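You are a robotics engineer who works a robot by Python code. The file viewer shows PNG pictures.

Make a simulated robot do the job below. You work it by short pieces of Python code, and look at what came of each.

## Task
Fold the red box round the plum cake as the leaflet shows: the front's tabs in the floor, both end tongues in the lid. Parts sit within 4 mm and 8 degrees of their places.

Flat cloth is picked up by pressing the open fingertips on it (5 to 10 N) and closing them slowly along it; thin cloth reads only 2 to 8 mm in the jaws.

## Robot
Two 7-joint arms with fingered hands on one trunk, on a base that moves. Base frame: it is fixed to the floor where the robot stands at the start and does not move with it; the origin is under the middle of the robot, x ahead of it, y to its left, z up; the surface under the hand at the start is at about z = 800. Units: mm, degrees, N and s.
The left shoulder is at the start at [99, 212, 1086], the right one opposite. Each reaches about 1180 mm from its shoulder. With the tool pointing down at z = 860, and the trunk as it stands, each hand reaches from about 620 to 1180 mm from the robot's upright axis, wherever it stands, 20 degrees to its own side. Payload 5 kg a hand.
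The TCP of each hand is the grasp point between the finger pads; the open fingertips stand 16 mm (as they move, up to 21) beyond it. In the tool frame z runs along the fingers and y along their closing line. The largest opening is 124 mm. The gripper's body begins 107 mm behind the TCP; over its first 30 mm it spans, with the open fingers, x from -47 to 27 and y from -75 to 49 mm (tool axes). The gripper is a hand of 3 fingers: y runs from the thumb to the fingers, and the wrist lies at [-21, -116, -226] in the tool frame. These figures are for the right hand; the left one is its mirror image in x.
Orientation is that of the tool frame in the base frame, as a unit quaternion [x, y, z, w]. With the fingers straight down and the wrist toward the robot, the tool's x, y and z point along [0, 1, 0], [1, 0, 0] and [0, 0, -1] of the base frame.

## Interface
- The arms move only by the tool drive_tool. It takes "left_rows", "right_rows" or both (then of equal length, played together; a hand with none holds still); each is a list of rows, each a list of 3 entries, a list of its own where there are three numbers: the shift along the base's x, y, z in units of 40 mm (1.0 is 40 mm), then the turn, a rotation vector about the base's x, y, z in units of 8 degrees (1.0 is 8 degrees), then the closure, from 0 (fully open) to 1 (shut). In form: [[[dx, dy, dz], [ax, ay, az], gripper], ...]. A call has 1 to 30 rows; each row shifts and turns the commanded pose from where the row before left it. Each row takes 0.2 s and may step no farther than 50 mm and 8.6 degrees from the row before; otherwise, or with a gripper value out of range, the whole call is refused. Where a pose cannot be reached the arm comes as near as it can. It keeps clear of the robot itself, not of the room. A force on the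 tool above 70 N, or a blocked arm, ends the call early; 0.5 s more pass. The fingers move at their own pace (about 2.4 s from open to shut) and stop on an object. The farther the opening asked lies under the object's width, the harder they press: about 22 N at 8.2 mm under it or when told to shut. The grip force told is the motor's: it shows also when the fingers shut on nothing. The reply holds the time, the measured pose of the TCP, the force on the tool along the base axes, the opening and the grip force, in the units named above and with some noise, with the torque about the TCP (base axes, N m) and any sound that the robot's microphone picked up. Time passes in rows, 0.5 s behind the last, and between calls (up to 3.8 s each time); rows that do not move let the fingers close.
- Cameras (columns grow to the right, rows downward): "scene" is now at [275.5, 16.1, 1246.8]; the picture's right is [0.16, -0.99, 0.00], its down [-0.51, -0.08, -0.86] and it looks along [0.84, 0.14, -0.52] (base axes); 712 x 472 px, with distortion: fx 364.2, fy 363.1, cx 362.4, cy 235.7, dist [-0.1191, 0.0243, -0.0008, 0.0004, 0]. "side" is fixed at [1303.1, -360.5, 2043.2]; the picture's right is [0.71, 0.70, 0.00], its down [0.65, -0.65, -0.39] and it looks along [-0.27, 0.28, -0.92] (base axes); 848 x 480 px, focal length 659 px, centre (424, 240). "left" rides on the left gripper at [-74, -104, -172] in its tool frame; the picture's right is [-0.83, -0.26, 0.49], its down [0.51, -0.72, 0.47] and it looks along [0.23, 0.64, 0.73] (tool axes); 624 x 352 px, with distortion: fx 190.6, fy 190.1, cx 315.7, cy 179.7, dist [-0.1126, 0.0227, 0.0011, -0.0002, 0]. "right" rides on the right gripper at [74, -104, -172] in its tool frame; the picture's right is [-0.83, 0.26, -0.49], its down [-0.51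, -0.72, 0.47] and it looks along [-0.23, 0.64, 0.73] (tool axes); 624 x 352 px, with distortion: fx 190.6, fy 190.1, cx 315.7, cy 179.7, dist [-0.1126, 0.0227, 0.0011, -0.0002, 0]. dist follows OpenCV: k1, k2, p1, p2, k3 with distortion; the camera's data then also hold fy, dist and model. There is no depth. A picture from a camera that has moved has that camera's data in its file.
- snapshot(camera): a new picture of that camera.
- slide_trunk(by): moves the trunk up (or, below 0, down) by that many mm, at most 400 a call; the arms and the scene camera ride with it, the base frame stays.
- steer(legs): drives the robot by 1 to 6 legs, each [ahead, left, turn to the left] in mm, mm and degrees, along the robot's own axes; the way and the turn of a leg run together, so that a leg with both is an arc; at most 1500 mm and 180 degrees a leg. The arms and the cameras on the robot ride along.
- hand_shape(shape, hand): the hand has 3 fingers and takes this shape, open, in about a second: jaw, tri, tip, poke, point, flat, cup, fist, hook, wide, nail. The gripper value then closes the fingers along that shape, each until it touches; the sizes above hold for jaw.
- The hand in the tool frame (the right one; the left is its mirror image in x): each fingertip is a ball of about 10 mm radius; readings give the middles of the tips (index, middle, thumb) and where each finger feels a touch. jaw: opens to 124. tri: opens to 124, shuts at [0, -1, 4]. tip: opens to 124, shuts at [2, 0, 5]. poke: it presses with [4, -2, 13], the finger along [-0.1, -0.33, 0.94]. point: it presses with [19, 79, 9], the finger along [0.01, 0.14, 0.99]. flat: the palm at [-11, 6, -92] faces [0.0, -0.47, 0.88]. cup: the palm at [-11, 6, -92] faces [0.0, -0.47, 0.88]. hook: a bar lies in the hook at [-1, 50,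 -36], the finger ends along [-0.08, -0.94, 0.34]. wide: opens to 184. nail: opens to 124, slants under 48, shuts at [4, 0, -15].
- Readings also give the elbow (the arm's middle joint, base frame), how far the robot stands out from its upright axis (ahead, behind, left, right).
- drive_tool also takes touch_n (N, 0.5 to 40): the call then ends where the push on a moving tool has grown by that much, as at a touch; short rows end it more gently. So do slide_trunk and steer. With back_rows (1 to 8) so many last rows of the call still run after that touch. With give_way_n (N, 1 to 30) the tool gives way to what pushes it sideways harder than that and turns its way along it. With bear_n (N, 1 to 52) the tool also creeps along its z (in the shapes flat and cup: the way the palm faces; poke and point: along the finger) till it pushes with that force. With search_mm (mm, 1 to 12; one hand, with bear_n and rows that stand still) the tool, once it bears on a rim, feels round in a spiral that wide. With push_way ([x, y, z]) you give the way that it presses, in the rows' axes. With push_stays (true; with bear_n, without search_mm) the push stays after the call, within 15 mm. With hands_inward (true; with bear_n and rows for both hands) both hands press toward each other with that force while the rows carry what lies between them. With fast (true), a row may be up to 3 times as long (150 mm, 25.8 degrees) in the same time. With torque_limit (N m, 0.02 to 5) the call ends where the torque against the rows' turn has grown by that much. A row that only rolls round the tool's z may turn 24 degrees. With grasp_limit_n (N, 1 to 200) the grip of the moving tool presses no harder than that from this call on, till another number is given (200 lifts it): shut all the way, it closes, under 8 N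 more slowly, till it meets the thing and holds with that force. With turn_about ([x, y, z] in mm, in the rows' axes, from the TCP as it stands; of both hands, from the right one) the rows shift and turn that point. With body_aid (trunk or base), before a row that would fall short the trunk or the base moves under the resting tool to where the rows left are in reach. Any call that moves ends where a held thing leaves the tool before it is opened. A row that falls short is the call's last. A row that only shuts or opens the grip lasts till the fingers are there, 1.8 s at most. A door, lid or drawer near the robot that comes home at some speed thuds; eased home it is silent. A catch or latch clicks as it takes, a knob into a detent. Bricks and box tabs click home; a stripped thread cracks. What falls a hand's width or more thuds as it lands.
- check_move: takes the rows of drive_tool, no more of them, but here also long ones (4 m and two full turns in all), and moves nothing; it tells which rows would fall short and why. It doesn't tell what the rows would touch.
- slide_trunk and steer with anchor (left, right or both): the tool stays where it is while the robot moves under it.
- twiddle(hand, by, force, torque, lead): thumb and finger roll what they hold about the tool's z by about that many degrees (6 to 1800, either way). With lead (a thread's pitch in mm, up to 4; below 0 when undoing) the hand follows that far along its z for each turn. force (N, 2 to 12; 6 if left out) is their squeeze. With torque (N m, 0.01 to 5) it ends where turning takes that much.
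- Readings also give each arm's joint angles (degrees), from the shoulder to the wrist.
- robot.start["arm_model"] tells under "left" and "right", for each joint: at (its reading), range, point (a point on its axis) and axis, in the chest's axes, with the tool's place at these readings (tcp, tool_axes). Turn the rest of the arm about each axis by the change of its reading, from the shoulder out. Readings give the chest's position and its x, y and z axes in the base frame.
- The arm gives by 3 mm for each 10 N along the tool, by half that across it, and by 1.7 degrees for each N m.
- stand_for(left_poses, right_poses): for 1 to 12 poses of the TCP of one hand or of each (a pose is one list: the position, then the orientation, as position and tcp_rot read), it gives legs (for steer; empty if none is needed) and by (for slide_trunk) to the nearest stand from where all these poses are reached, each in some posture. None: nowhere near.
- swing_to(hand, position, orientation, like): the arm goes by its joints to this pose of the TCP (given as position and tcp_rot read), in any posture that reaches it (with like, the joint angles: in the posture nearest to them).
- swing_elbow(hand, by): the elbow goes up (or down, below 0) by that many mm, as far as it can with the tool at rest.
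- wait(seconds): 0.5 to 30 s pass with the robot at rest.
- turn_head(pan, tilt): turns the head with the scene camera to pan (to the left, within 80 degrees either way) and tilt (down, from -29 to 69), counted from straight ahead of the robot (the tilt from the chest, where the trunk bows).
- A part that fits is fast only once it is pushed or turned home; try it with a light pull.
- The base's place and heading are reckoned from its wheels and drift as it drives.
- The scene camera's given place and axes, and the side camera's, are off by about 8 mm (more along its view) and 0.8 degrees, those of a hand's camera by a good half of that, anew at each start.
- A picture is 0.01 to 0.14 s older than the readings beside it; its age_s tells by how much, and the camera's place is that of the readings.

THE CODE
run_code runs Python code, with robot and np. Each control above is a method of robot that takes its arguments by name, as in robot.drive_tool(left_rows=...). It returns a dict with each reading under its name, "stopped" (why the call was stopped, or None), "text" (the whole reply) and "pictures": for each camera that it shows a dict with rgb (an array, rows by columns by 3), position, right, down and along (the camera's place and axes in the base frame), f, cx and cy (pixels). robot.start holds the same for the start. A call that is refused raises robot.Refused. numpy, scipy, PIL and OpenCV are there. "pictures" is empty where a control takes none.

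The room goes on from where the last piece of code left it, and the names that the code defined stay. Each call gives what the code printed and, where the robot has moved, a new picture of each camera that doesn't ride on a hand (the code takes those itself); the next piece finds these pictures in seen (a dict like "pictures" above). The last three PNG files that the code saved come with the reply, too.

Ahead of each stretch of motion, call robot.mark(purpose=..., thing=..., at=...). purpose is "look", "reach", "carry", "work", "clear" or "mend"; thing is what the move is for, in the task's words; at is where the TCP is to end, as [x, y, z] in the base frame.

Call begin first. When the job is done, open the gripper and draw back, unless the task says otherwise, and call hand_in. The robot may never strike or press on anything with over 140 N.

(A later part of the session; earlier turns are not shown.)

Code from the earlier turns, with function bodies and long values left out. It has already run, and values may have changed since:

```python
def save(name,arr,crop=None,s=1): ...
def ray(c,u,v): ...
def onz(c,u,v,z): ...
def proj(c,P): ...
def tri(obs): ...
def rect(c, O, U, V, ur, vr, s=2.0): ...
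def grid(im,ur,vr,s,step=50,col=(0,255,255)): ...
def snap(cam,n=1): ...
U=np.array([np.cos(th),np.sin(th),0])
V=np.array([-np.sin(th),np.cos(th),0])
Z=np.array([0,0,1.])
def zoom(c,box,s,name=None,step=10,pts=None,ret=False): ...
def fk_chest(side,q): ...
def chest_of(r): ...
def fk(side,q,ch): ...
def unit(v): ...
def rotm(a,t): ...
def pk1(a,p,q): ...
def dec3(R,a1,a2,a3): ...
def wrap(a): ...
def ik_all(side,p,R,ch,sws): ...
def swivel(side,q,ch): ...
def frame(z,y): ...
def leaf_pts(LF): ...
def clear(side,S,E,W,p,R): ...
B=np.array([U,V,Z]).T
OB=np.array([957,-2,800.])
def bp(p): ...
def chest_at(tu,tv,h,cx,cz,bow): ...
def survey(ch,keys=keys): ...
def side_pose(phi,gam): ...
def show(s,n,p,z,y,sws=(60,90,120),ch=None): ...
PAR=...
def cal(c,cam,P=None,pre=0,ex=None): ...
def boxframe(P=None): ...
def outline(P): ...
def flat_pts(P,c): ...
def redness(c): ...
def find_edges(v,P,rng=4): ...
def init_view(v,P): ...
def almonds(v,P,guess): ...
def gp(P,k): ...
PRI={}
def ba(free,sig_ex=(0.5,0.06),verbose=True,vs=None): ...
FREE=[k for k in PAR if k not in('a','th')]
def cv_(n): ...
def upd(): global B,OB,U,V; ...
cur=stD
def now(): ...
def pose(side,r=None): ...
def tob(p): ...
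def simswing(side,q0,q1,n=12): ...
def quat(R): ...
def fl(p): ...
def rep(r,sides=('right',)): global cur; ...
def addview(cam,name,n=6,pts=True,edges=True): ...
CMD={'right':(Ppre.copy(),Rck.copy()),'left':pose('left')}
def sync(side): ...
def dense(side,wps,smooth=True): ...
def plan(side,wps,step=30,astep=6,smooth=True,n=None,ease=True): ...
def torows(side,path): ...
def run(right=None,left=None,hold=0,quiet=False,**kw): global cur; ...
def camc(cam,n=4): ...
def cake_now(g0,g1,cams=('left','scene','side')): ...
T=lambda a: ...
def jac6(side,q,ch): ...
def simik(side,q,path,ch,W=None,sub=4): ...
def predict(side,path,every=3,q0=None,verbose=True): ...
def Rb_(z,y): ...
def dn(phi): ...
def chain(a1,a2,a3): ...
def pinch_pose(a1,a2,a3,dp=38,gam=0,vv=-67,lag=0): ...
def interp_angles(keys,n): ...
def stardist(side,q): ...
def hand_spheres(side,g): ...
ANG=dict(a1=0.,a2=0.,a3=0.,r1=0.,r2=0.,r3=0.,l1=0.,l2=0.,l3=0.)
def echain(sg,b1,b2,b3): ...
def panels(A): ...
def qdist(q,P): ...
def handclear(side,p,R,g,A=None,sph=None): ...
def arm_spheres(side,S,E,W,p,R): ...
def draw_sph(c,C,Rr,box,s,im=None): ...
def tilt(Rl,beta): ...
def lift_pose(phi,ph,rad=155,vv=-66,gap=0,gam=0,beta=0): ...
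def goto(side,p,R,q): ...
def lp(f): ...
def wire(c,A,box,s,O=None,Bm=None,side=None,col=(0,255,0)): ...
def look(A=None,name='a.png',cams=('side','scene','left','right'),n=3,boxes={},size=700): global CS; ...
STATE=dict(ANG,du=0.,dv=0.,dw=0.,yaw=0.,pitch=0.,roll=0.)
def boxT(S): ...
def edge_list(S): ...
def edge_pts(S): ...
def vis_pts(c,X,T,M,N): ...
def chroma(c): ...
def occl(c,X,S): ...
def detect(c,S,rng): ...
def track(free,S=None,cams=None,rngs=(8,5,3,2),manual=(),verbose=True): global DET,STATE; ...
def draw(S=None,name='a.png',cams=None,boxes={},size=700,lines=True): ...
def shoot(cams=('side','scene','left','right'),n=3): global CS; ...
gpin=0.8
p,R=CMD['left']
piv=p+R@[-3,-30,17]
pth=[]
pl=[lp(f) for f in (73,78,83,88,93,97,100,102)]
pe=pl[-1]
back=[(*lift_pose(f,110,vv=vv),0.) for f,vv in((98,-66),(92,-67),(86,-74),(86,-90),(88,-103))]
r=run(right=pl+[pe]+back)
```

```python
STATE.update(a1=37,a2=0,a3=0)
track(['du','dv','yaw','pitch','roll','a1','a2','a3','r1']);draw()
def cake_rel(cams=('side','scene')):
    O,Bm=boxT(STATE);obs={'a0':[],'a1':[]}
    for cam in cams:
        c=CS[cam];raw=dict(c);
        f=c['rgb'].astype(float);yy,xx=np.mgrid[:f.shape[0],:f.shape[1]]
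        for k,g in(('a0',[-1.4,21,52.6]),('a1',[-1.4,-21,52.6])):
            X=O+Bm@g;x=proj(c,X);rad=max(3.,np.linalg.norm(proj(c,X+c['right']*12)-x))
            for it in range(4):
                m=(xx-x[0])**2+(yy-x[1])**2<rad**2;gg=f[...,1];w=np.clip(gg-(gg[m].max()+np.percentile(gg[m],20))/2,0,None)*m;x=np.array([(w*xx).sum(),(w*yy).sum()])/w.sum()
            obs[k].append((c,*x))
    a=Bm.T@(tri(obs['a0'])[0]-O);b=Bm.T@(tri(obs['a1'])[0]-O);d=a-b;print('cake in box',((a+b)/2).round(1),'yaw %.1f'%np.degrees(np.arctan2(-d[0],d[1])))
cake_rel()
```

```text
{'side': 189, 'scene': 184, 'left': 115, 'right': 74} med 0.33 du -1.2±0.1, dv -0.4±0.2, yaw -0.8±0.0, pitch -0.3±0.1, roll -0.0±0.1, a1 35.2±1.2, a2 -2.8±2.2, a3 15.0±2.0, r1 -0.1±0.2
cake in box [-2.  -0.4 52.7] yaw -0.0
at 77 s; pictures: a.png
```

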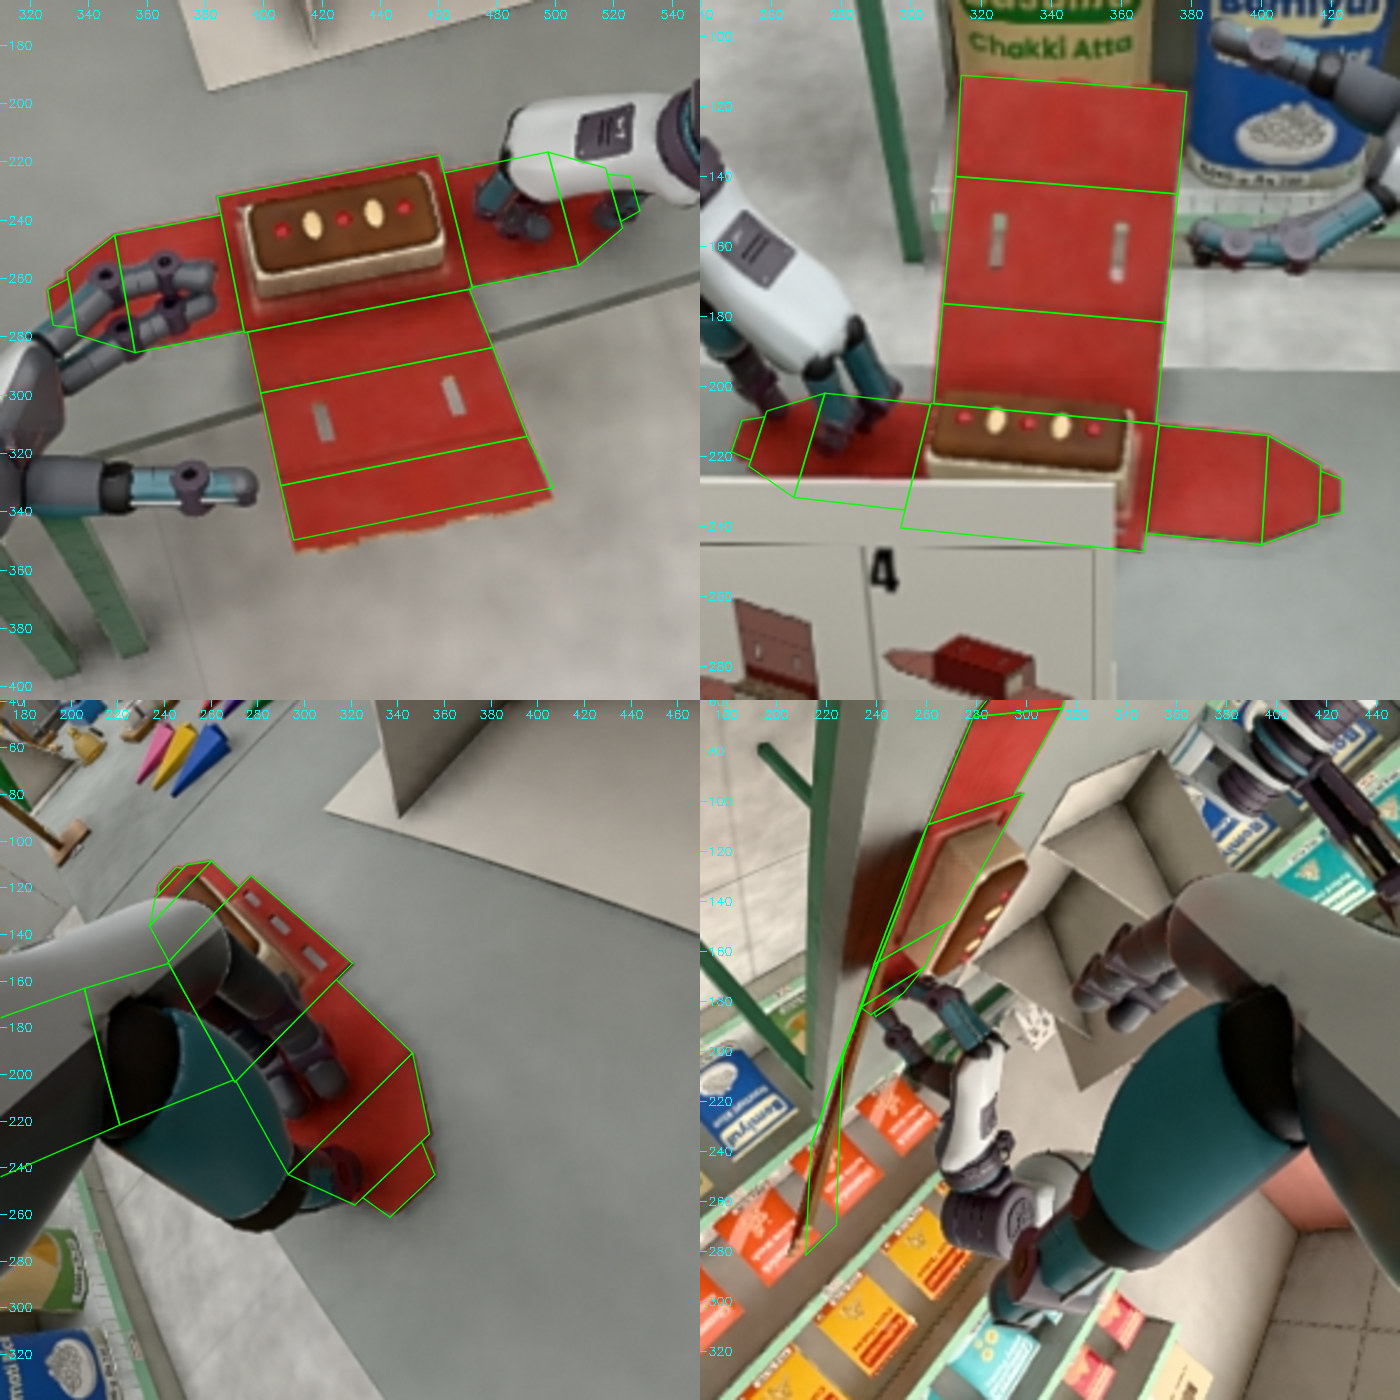

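```python
STATE.update(a1=34,a2=0,a3=3);track(['du','dv','yaw','a1','a2','a3'],dict(STATE,pitch=0,roll=0,r1=0,l1=0))
def rebase():
    global OB,B,U,V
    OB=OB+B@[STATE['du'],STATE['dv'],0];B=B@rotm(Z,np.radians(STATE['yaw']));U=B[:,0];V=B[:,1];STATE.update(du=0.,dv=0.,yaw=0.)
rebase();print(OB)
GAM=20;DP=29;VP=-68
def thumb_pose(a,g,ph,gam,beta,vv=VP,gap=0):
    p1,p2,p3=chain(*a);d,n=dn(sum(a));Rl=tilt(frame(*side_pose(ph,gam)),beta);t=p2+DP*d-n*(11.2+gap);t[1]=vv
    return bp(t-Rl@[0,-(10.8+61*(1-g)),3.5]),B@Rl,g
a0=(STATE['a1'],STATE['a2'],STATE['a3'])
for beta,ph in((-10,108),(-16,108),(-16,115)):
    ent=[thumb_pose(a0,0,ph,0,beta,-97,-25),thumb_pose(a0,0,ph,0,beta,-97,9),thumb_pose(a0,0,ph,0,beta,VP,6)]
    pe_=plan('right',ent,step=20)
    up=[]
    for t in np.linspace(0,1,15):
        a=(a0[0]+(95-a0[0])*t,a0[1]+6*t,a0[2]+2*t);up.append(thumb_pose(a,0.85*t,ph+(105-ph)*t,GAM*t**2,beta*(1-t)))
    qs,w=predict('right',pe_+up,4)
    print([handclear('right',*x,dict(ANG,a1=a0[0],a2=a0[1],a3=a0[2])) for x in pe_[::2]])
    c,r_=hand_spheres('right',0)
    for i in range(0,15,3):
        t=i/14;c,r_=hand_spheres('right',up[i][2]);print(handclear('right',*up[i],dict(ANG,a1=a0[0]+(95-a0[0])*t,a2=a0[1]+6*t,a3=a0[2]+2*t),(c[:14],r_[:14])))
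```

```text
{'side': 199, 'scene': 185, 'left': 115, 'right': 67} med 0.35 du -1.2±0.1, dv -0.5±0.1, yaw -0.8±0.0, a1 34.2±1.1, a2 -0.7±2.2, a3 4.9±2.0
[957.36021063  11.38799763 800.14449859]
0 [133. -99. 164.] [ 63  28 -55  55 132 -98 154] sw 61 [ 28. 129.]  
4 [124. -88.  96.] [ 56  27 -53  56 133 -89 151] sw 60 [48. 58.]  
8 [144. -59.  73.] [ 58  21 -54  45 131 -91 147] sw 58 [75. 34.]  
12 [122. -63. 118.] [ 57  26 -53  56 133 -89 153] sw 59 [58. 79.]  
16 [ 86. -67. 159.] [ 56  29 -52  65 136 -91 156] sw 59 [ 51. 102.]  
20 [ 41. -70. 181.] [ 52  30 -51  70 139 -94 154] sw 58 [62. 87.]  
23 [  6. -71. 184.] [ 50  30 -50  71 142 -98 150] sw 57 [83. 65.]  
rows 24 worst leaf,table,joint [28. 32. 16.]
[{'front': 56, 'cake': 86, 'lid': 86, 'back': 88}, {'front': 34, 'cake': 54, 'lid': 59, 'back': 63}, {'front': 12, 'lid': 26, 'cake': 29, 'back': 34}, {'back': 0, 'lid': 9, 'front': 16, 'table': 24}, {'back': 3, 'front': 5, 'lid': 12, 'table': 27}]
{'back': 9, 'lid': 16, 'table': 31, 'cake': 31}
{'lid': 34, 'back': 36, 'cake': 40, 'rwall': 71}
{'lid': 45, 'back': 60, 'front': 61, 'cake': 63}
{'lid': 43, 'front': 45, 'back': 79, 'cake': 84}
{'front': 30, 'lid': 33, 'cake': 93, 'back': 93}
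0 [133. -98. 165.] [ 62  28 -54  56 132 -97 154] sw 61 [ 27. 129.]  
4 [126. -81.  97.] [ 52  29 -50  60 134 -82 152] sw 59 [59. 56.]  
8 [145. -52.  73.] [ 55  23 -52  51 133 -84 149] sw 57 [85. 32.]  
12 [122. -58. 118.] [ 55  27 -52  60 134 -84 154] sw 58 [62. 78.]  
16 [ 86. -65. 159.] [ 54  30 -51  67 136 -87 156] sw 59 [54. 94.]  
20 [ 41. -70. 181.] [ 52  31 -50  71 140 -92 154] sw 58 [64. 84.]  
23 [  6. -71. 184.] [ 50  30 -50  71 142 -98 150] sw 57 [84. 65.]  
rows 24 worst leaf,table,joint [27. 30. 16.]
[{'front': 56, 'cake': 85, 'lid': 86, 'back': 88}, {'front': 34, 'cake': 53, 'lid': 59, 'back': 63}, {'front': 12, 'lid': 26, 'cake': 27, 'back': 33}, {'back': -1, 'lid': 5, 'front': 16, 'table': 24}, {'back': 3, 'front': 5, 'lid': 9, 'table': 26}]
{'back': 8, 'lid': 14, 'cake': 26, 'table': 31}
{'lid': 33, 'cake': 35, 'back': 35, 'rwall': 70}
{'lid': 45, 'front': 60, 'back': 60, 'cake': 60}
{'lid': 43, 'front': 45, 'back': 80, 'cake': 82}
{'front': 30, 'lid': 33, 'cake': 92, 'back': 93}
0 [133. -99. 165.] [ 63  28 -54  56 131 -97 154] sw 61 [ 27. 129.]  
4 [127. -82. 102.] [ 54  29 -51  60 131 -83 147] sw 59 [52. 56.]  
8 [151. -66.  63.] [ 55  23 -51  50 131 -84 141] sw 57 [78. 16.]  
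12 [132. -56.  99.] [ 54  26 -51  58 131 -82 148] sw 58 [69. 53.]  
16 [ 97. -64. 147.] [ 54  30 -51  66 134 -86 153] sw 59 [54. 99.]  
20 [ 53. -69. 176.] [ 53  31 -51  70 138 -91 154] sw 59 [59. 92.]  
24 [  6. -71. 184.] [ 50  30 -50  71 142 -98 149] sw 57 [83. 65.]  
rows 25 worst leaf,table,joint [27. 15. 17.]
[{'front': 57, 'lid': 85, 'cake': 86, 'back': 88}, {'front': 39, 'cake': 55, 'lid': 61, 'back': 61}, {'front': 18, 'back': 28, 'lid': 32, 'cake': 32}, {'back': -10, 'lid': 9, 'table': 11, 'front': 13}, {'back': -9, 'lid': 5, 'table': 7, 'front': 10}]
{'back': -10, 'lid': 6, 'table': 14, 'floor': 25}
{'lid': 23, 'back': 24, 'cake': 30, 'rwall': 58}
{'lid': 39, 'back': 53, 'cake': 54, 'front': 59}
{'lid': 41, 'front': 44, 'back': 76, 'cake': 79}
{'front': 30, 'lid': 32, 'cake': 91, 'back': 92}
at 77 s; pictures: none, as the robot has not moved
```

```python
beta,ph=-11,99
ent=[thumb_pose(a0,0,ph,0,beta,-97,-25),thumb_pose(a0,0,ph,0,beta,-97,9),thumb_pose(a0,0,ph,0,beta,VP+1,6)]
pe_=plan('right',ent,step=18)
up=[];ts=np.linspace(0,1,17);ts=ts-0.4*np.sin(2*np.pi*ts)/(2*np.pi)
for t in ts:
    a=(a0[0]+(94-a0[0])*t,a0[1]+6*t,a0[2]+2*t);up.append(thumb_pose(a,0.85*t,ph+(105-ph)*t,GAM*t**2,beta*(1-t),VP+1))
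qs,w=predict('right',pe_+up,4)
print([handclear('right',*x,dict(ANG,a1=a0[0],a2=a0[1],a3=a0[2])) for x in pe_[-4:]])
assert w.min()>5
robot.mark(purpose="mend",thing="red box",at=fl(pe_[-1][0]))
r=run(right=pe_,quiet=True)
robot.mark(purpose="work",thing="red box",at=fl(up[-1][0]))
r=run(right=up,hold=2)
STATE.update(a1=94,a2=6,a3=5)
shoot();track(['du','dv','yaw','a1','a2','a3']);draw()
```

```text
0 [ 133. -100.  167.] [ 63  27 -55  55 132 -98 155] sw 61 [ 27. 132.]  
4 [122. -87. 112.] [ 56  27 -53  56 136 -90 159] sw 60 [46. 76.]  
8 [144. -70.  82.] [ 58  22 -53  44 135 -93 155] sw 59 [68. 51.]  
12 [132. -59. 102.] [ 57  23 -53  51 135 -90 158] sw 59 [68. 71.]  
16 [108. -63. 141.] [ 57  27 -53  60 137 -90 160] sw 59 [55. 92.]  
20 [ 61. -68. 176.] [ 54  30 -51  68 139 -93 158] sw 59 [57. 89.]  
24 [ 22. -70. 185.] [ 51  30 -50  70 141 -96 152] sw 57 [75. 74.]  
26 [  9. -70. 184.] [ 50  29 -49  71 142 -98 150] sw 57 [83. 66.]  
rows 27 worst leaf,table,joint [27. 50. 12.]
[{'front': 16, 'back': 24, 'lid': 26, 'cake': 39}, {'front': 15, 'back': 21, 'lid': 22, 'cake': 42}, {'front': 9, 'back': 21, 'lid': 23, 'cake': 38}, {'front': 5, 'lid': 18, 'back': 24, 'cake': 33}]
t 83.9 stopped: None {'left_mean force': [0.04, 0.98, 10.5], 'left_touch': [[-13.9, 23.1, 15.7], None, None], 'right_mean force': [0.37, 0.06, 0.18], 'right_touch': [None, None, [-0.1, -6.2, 0.6]]}
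  right [ 10.7 -70.5 184.8] z [-0.09  0.94  0.33] y [-0.97 -0.   -0.25] F [ 0.5 -0.8  0.9] open 23.3 11.8
    q [ 50  30 -50  70 142 -98 150] sw 57 clear [83. 66.] tips [[8.3, 11.4, 2.4], [-15.7, 17.2, 2.4], [0.6, -15.6, 0.4]]
    err right [ 1.4 -0.2  0.3] [-0.   0.2  0. ]
{'side': 79, 'scene': 105, 'left': 121, 'right': 118} med 0.42 du 0.2±0.1, dv -0.2±0.1, yaw 0.0±0.0, a1 97.2±0.2, a2 3.8±0.4, a3 0.1±0.4
at 84 s; pictures: scene, side, a.png
```

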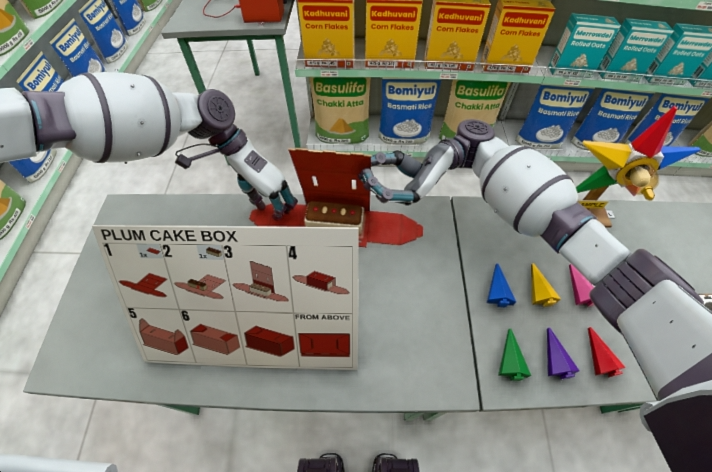

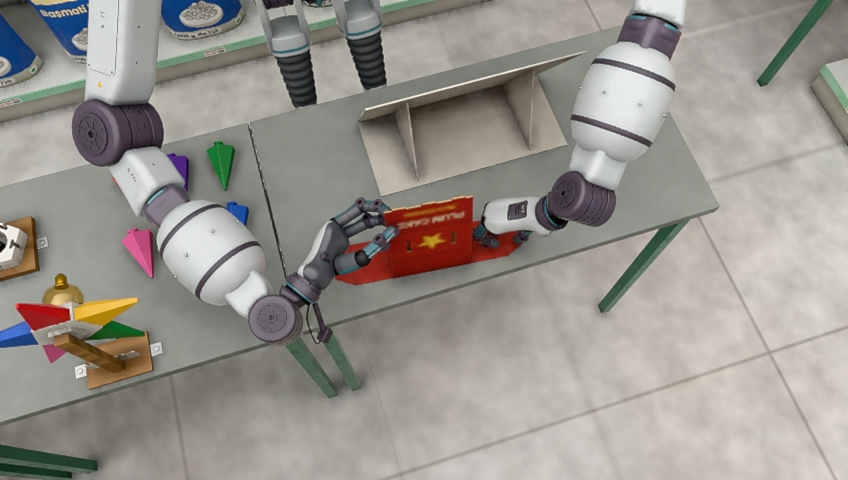

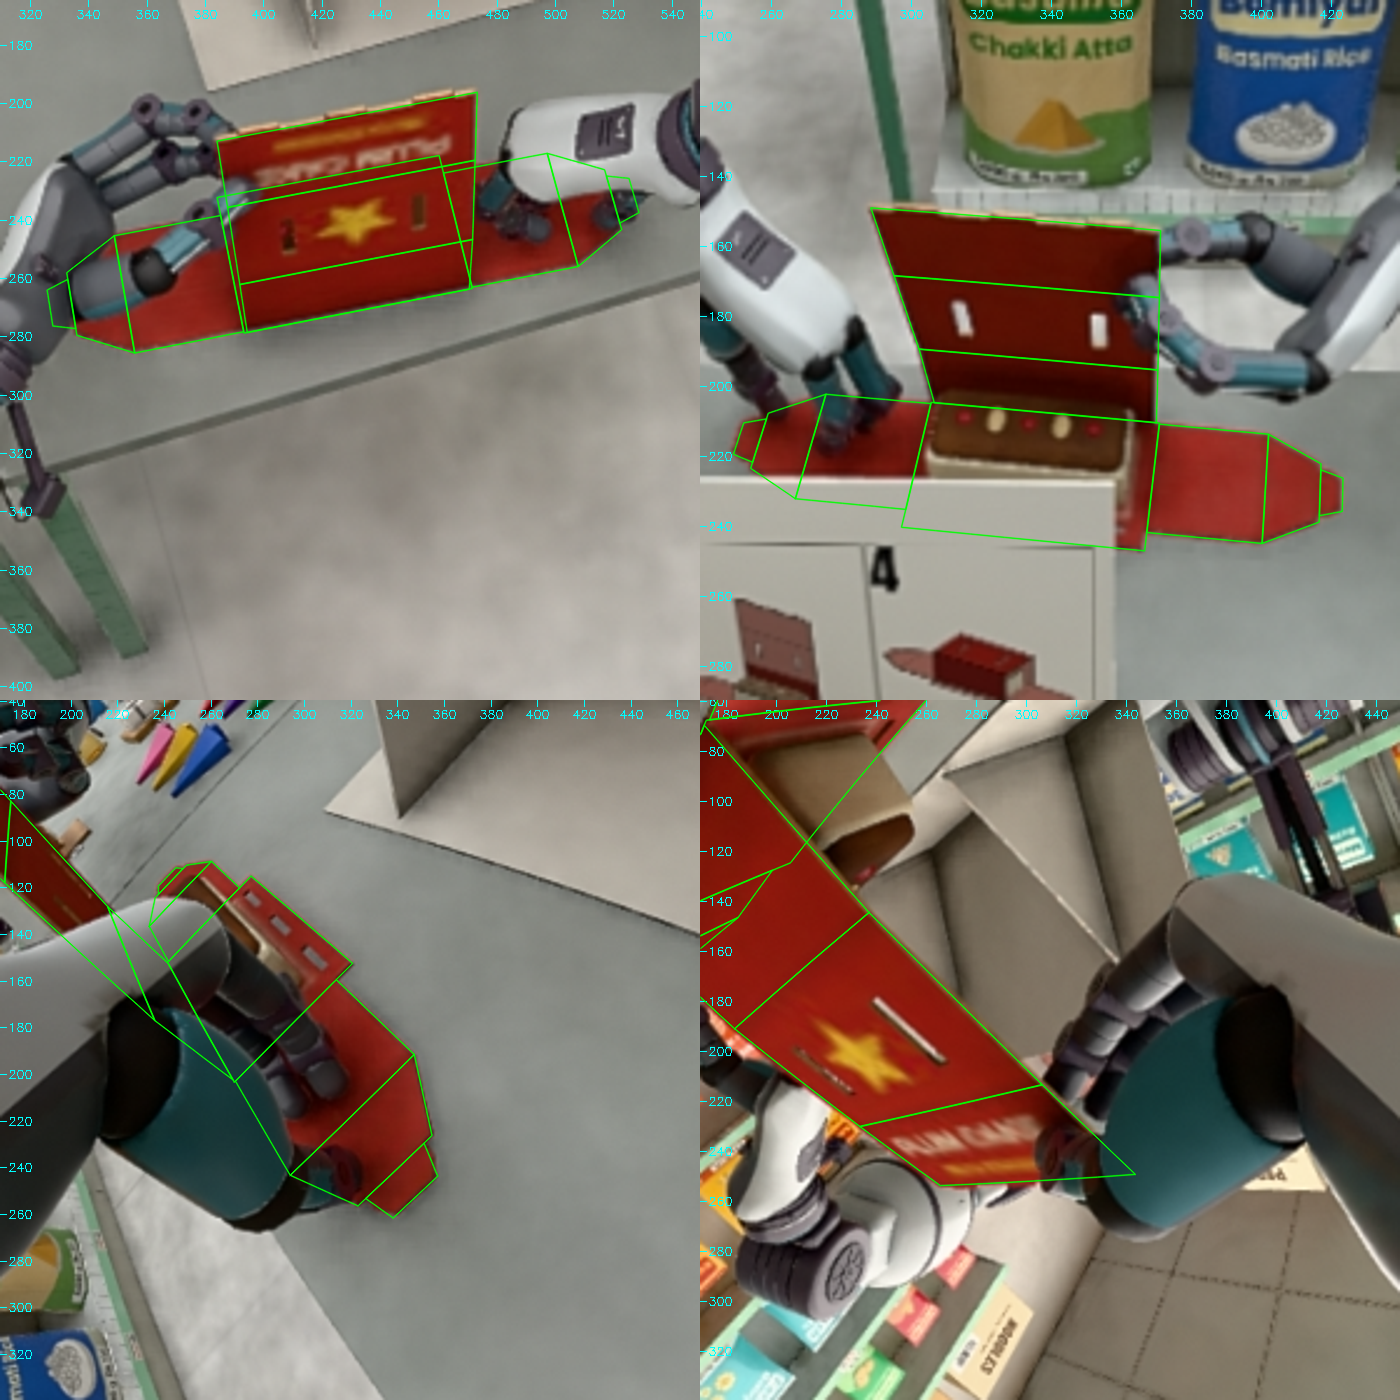

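```python
p,R=CMD['right']
r=run(right=[(p+1.0*V-1.0*R[:,1],R,1.0)],hold=4,grasp_limit_n=24)
shoot();track(['du','dv','yaw','a1','a2','a3'])
def in_front():
    p,R=pose('right');O,Bm=boxT(STATE);p1,p2,p3=chain(STATE['a1'],STATE['a2'],STATE['a3']);d,n=dn(STATE['a1']+STATE['a2']+STATE['a3'])
    F=np.array([d,[0,1,0],n]).T;pf=F.T@(Bm.T@(p-O)-p2);Rf=F.T@Bm.T@R
    print('tcp in front panel (along,v,inward)',pf.round(1),'y axis',Rf[:,1].round(2),'z',Rf[:,2].round(2))
    print(' tips',[(pf+Rf@t).round(1) for t in np.array(cur['right_fingertips'])]);return pf,Rf
pf,Rf=in_front()
draw(boxes={'side':(350,180,430,260),'scene':(335,130,415,210),'right':(280,180,380,280)},lines=False)
```

```text
t 85.4 stopped: None {'left_mean force': [0.31, 1.15, 11.68], 'left_touch': [[-14.2, 22.5, 17.5], None, None], 'right_mean force': [-0.87, -1.7, 0.77], 'right_touch': [[9.5, -0.4, 3.9], [-14.8, -1.0, 2.9], [0.4, -4.3, 2.0]]}
  right [ 11.1 -70.4 185. ] z [-0.09  0.94  0.33] y [-0.97 -0.   -0.25] F [-0.7 -3.   2.3] open 4.9 22.0
    q [ 50  29 -50  70 142 -98 150] sw 57 clear [81. 67.] tips [[9.0, 6.0, 3.7], [-15.0, 6.3, 3.0], [0.6, -12.1, 2.0]]
    err right [ 0.9 -1.1  0.2] [-0.   0.2  0. ]
{'side': 78, 'scene': 101, 'left': 114, 'right': 119} med 0.56 du 0.3±0.1, dv 0.9±0.1, yaw -0.0±0.0, a1 96.6±0.2, a2 4.6±0.4, a3 4.4±0.5
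tcp in front panel (along,v,inward) [ 27.3 -71.3   1.3] y axis [ 0.01 -0.    1.  ] z [ 0.34  0.94 -0.  ]
 tips [array([ 20.2, -64.8,   7.5]), array([ 42.5, -73.6,   7.4]), array([ 27.2, -69.2, -10.8])]
at 85 s; pictures: scene, side, a.png
```

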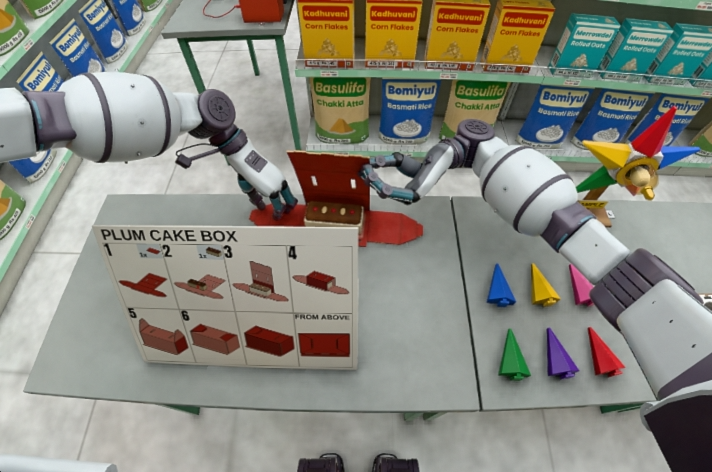

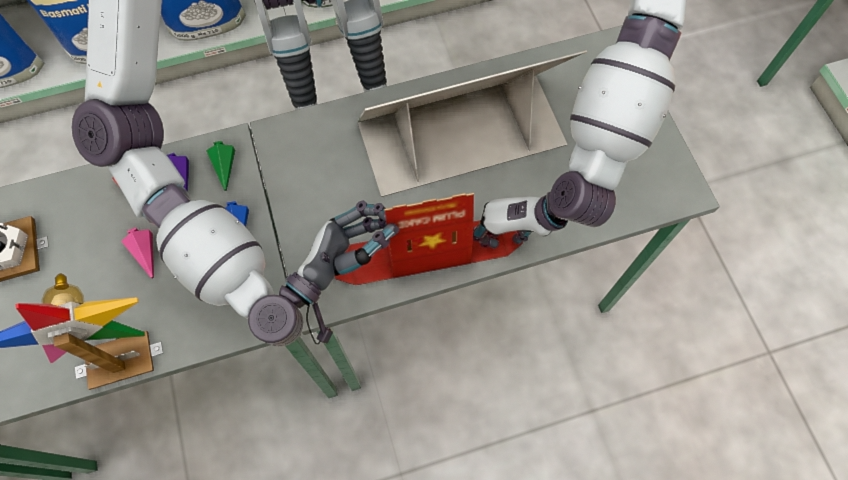

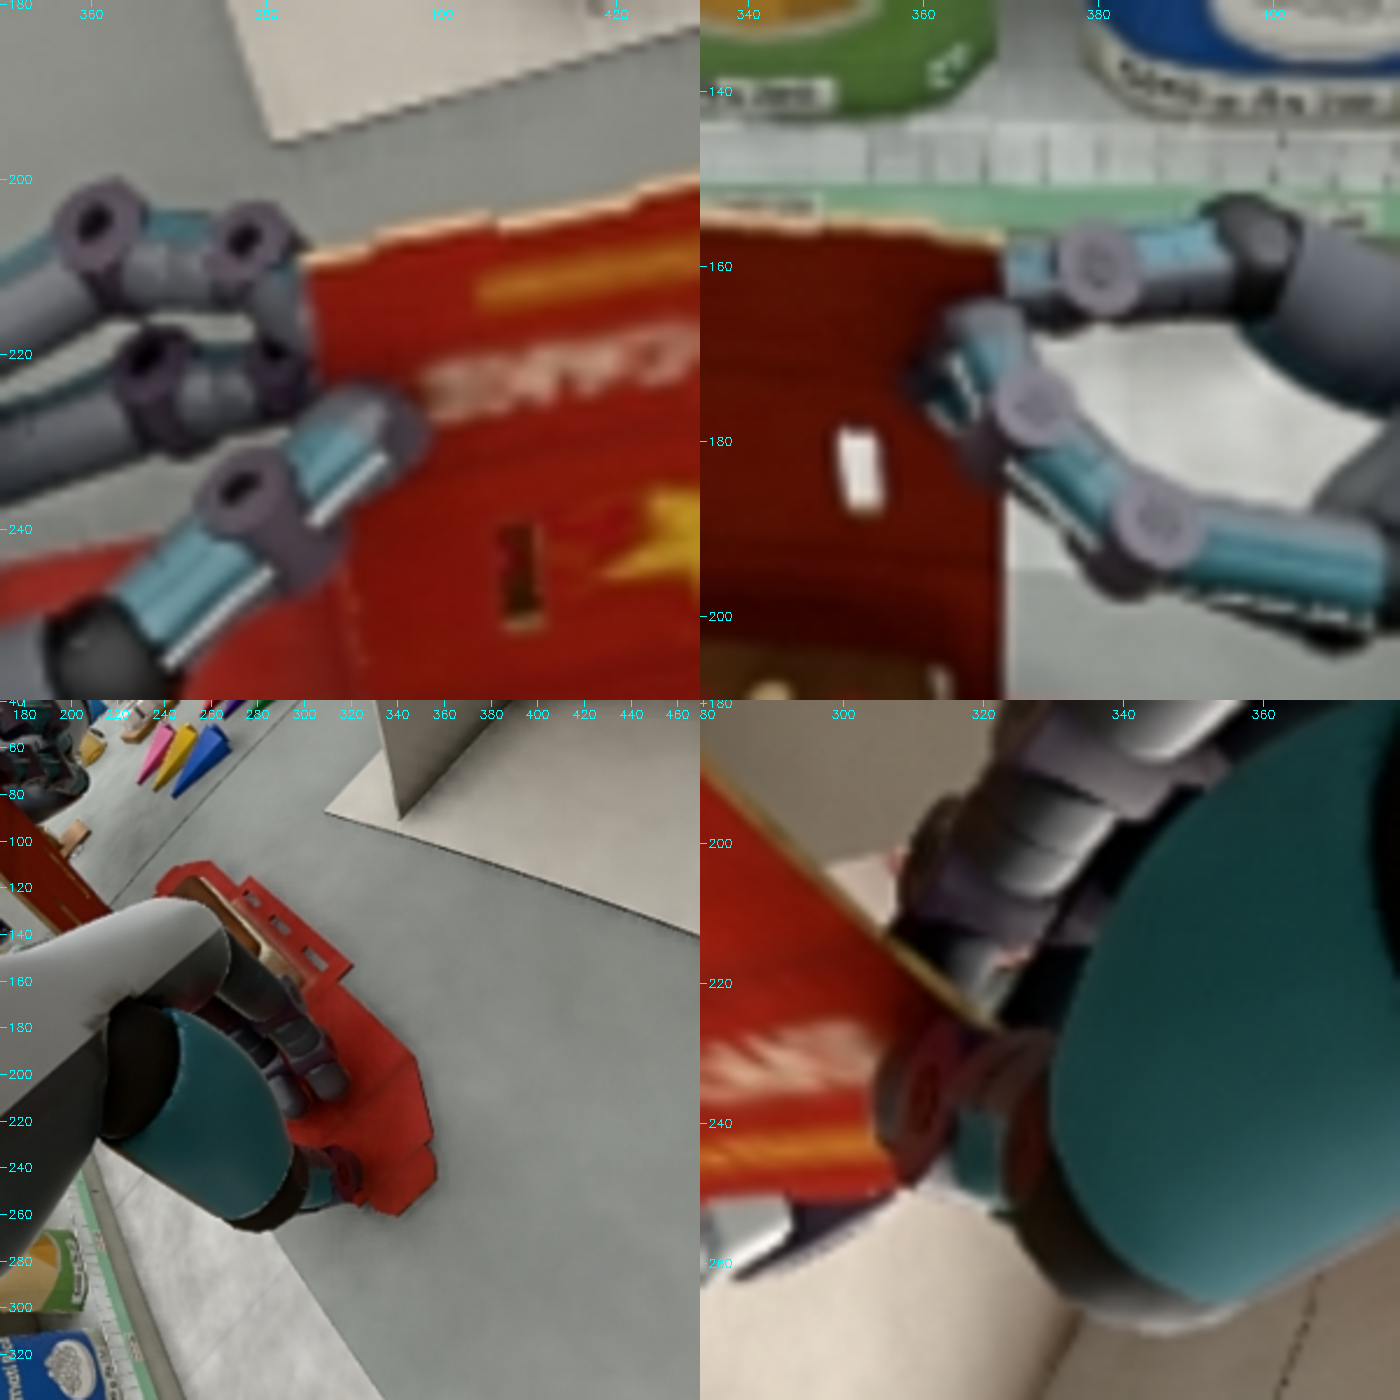

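```python
def front_pose(a,pf,Rf):
    p1,p2,p3=chain(*a);d,n=dn(sum(a));F=np.array([d,[0,1,0],n]).T;O,Bm=boxT(STATE)
    return O+Bm@(p2+F@pf),Bm@F@Rf,1.0
def cur_a(): return (STATE['a1'],STATE['a2'],STATE['a3'])
# use the commanded pose for the grip, so that the first row does not jump
def grip_from_cmd():
    p,R=CMD['right'];O,Bm=boxT(STATE);a=cur_a();p1,p2,p3=chain(*a);d,n=dn(sum(a));F=np.array([d,[0,1,0],n]).T
    return F.T@(Bm.T@(p-O)-p2),F.T@Bm.T@R
STATE['dv']=0.3
pf,Rf=grip_from_cmd();pf[1]-=0.7;print(pf)
allk=[cur_a(),(93,25,15),(90,48,40),(88,72,80),(90,84,92),(90,90,90)]
full=interp_angles(allk,34);qs,w=predict('right',[front_pose(a,pf,Rf) for a in full],4)
for a in full[[12,20,26,33]]: print(a.round(),handclear('left',*pose('left'),gpin,dict(ANG,a1=a[0],a2=a[1],a3=a[2],l1=-40)))
seg=interp_angles(allk[:3],14)
robot.mark(purpose="work",thing="red box",at=fl(front_pose((90,90,90),pf,Rf)[0]))
r=run(right=[front_pose(a,pf,Rf) for a in seg],hold=2)
print(r['right_wrist_torque'])
STATE.update(a1=90,a2=48,a3=38)
shoot();track(['du','dv','yaw','a1','a2','a3']);in_front();draw()
```

```text
[ 27.34955792 -70.28183754   2.2941714 ]
0 [  4. -70. 183.] [ 50  30 -50  72 139 -97 146] sw 57 [81. 77.]  
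4 [-18. -70. 171.] [ 49  33 -50  80 128 -92 134] sw 58 [ 83. 101.]  
8 [-35. -70. 156.] [ 47  37 -49  89 117 -84 124] sw 59 [94. 85.]  
12 [-46. -70. 138.] [ 44  40 -49  97 105 -75 115] sw 61 [115.  71.]  
16 [-52. -70. 120.] [ 41  43 -49 104  93 -64 107] sw 62 [144.  61.]  
20 [-53. -70. 103.] [ 36  45 -49 109  79 -52 100] sw 63 [170.  56.]  
24 [-51. -70.  87.] [ 31  46 -49 112  64 -40  94] sw 63 [164.  54.]  
28 [-47. -70.  71.] [ 25  45 -47 112  49 -26  88] sw 61 [135.  53.]  
32 [-44. -70.  52.] [ 19  42 -45 109  36 -12  80] sw 58 [122.  45.]  
33 [-42. -70.  44.] [ 19  41 -45 107  34  -9  78] sw 58 [122.  30.]  
rows 34 worst leaf,table,joint [80. 30. 18.]
[90. 44. 35.] {'table': 4, 'lid': 19, 'cake': 21, 'back': 27}
[89. 60. 60.] {'table': 4, 'lid': 16, 'cake': 21, 'back': 28}
[88. 71. 79.] {'table': 4, 'lid': 15, 'cake': 21, 'back': 29}
[90. 90. 90.] {'table': 4, 'lid': 12, 'cake': 21, 'front': 27}
t 88.8 stopped: None {'left_mean force': [0.81, 2.22, 10.51], 'left_touch': [[-14.1, 23.0, 16.2], None, None], 'right_mean force': [-2.01, -1.32, -0.11], 'right_touch': [[9.7, 1.5, 4.7], [-13.2, -4.1, 1.9], [-1.1, -3.7, 3.2]]}
  right [-49.  -72.  131.2] z [-0.35  0.94  0.01] y [-0.04 -0.01 -1.  ] F [-1.2 -2.7  0.7] open 4.0 21.9
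    q [ 43  41 -49 100 100 -71 111] sw 61 clear [126.  68.] tips [[6.8, 7.5, 4.1], [-15.9, 3.6, 1.8], [2.3, -11.1, 1.2]]
    err right [ 0.1 -2.   1.1] [-0.3 -0.   0.4]
[0.05, 0.13, -0.05]
{'side': 116, 'scene': 152, 'left': 155, 'right': 142} med 0.50 du 1.5±0.1, dv 1.0±0.1, yaw 0.3±0.0, a1 87.6±0.2, a2 57.6±0.3, a3 16.0±0.5
tcp in front panel (along,v,inward) [ 26.4 -72.7   0. ] y axis [-0.28 -0.01  0.96] z [0.33 0.94 0.1 ]
 tips [array([ 19.5, -66.6,   5.8]), array([ 40.4, -76.5,   7.8]), array([ 27.9, -70.7, -11.1])]
at 89 s; pictures: scene, side, a.png
```

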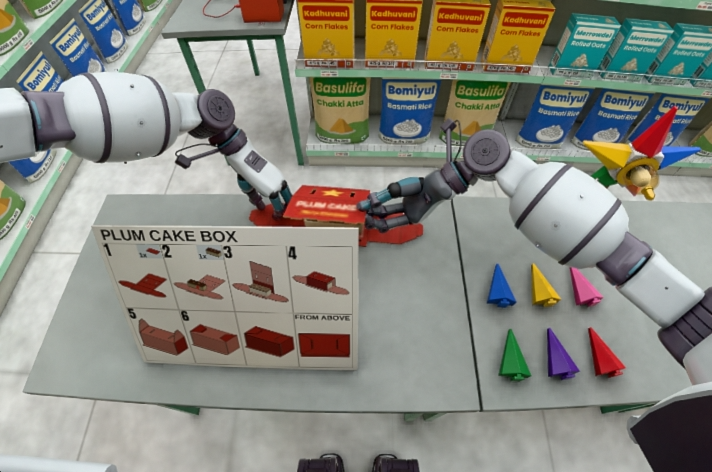

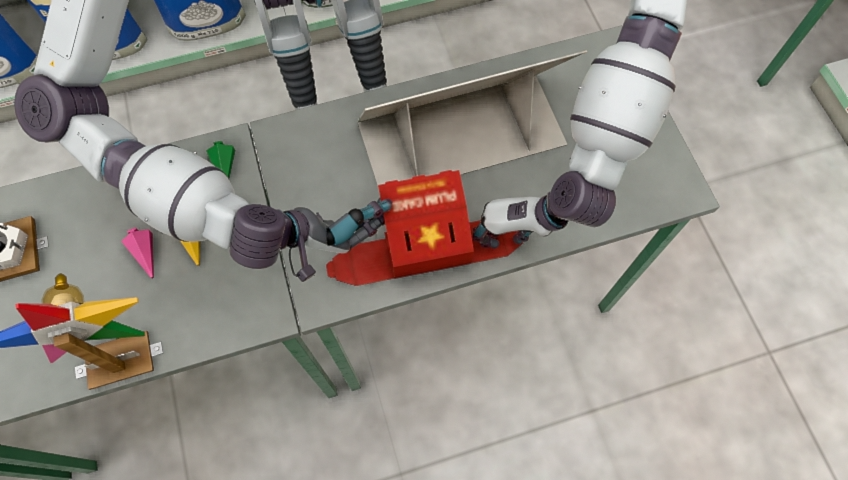

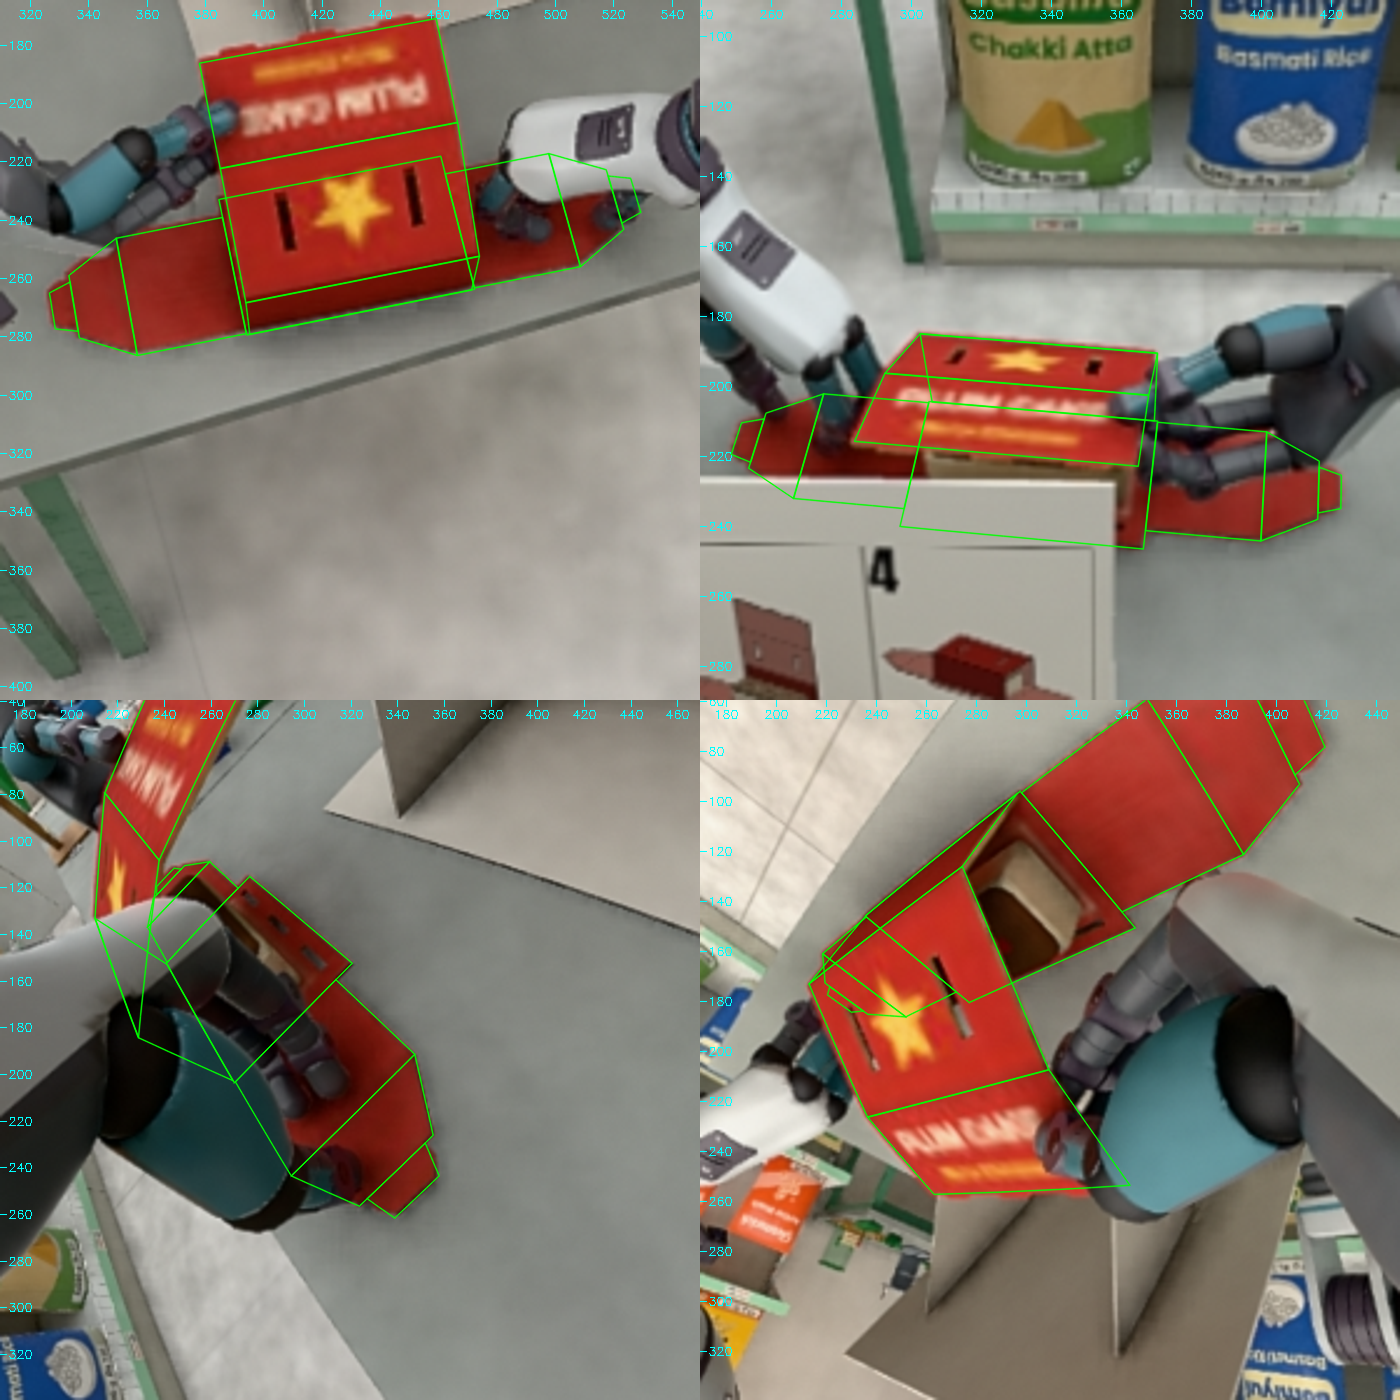

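```python
pf,Rf=grip_from_cmd();print(pf)
seg=interp_angles([cur_a(),(89,70,42),(90,81,69)],14)
pth=[front_pose(a,pf,Rf) for a in seg];qs,w=predict('right',pth,6)
r=run(right=pth,hold=2)
print(r['right_wrist_torque'])
STATE.update(a1=90,a2=81,a3=68)
shoot();track(['du','dv','yaw','a1','a2','a3']);in_front();draw()
```

```text
[ 26.15549611 -70.66983599   1.05262598]
0 [-52. -70. 125.] [ 41  42 -49 103  96 -67 109] sw 62 [136.  63.]  
6 [-60. -70.  93.] [ 33  46 -49 112  72 -46  97] sw 63 [166.  53.]  
12 [-56. -70.  66.] [ 23  45 -47 113  46 -23  86] sw 61 [129.  50.]  
13 [-54. -70.  62.] [ 21  44 -46 112  42 -19  84] sw 60 [125.  50.]  
rows 14 worst leaf,table,joint [125.  50.  30.]
t 92.3 stopped: None {'left_mean force': [1.11, 2.44, 11.32], 'left_touch': [[-14.2, 22.4, 15.8], None, None], 'right_mean force': [-1.95, -3.02, 0.25], 'right_touch': [[6.7, 0.7, 4.8], [-13.2, -3.0, 2.3], [-1.4, -4.1, 2.0]]}
  right [-53.8 -72.1  63.1] z [-0.09  0.94 -0.33] y [ 0.97  0.01 -0.24] F [-0.8 -3.8 -0.4] open 3.9 22.2
    q [ 21  44 -46 112  42 -19  84] sw 60 clear [127.  51.] tips [[6.0, 7.8, 4.8], [-14.9, 5.5, 2.8], [0.3, -10.2, 2.0]]
    err right [ 0.3 -2.1  1. ] [ 0.  -0.1  0.1]
[0.08, 0.08, -0.01]
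{'side': 119, 'scene': 114, 'left': 69, 'right': 103} med 0.84 du 0.9±0.1, dv 1.3±0.2, yaw 0.2±0.1, a1 91.6±0.2, a2 79.7±0.3, a3 70.8±0.5
tcp in front panel (along,v,inward) [ 23.5 -73.2   2.1] y axis [-0.25  0.    0.97] z [0.33 0.94 0.08]
 tips [array([ 17.6, -66.6,   8.7]), array([ 36.6, -75.6,  11.2]), array([ 26.4, -71.3,  -7.7])]
at 92 s; pictures: scene, side, a.png
```

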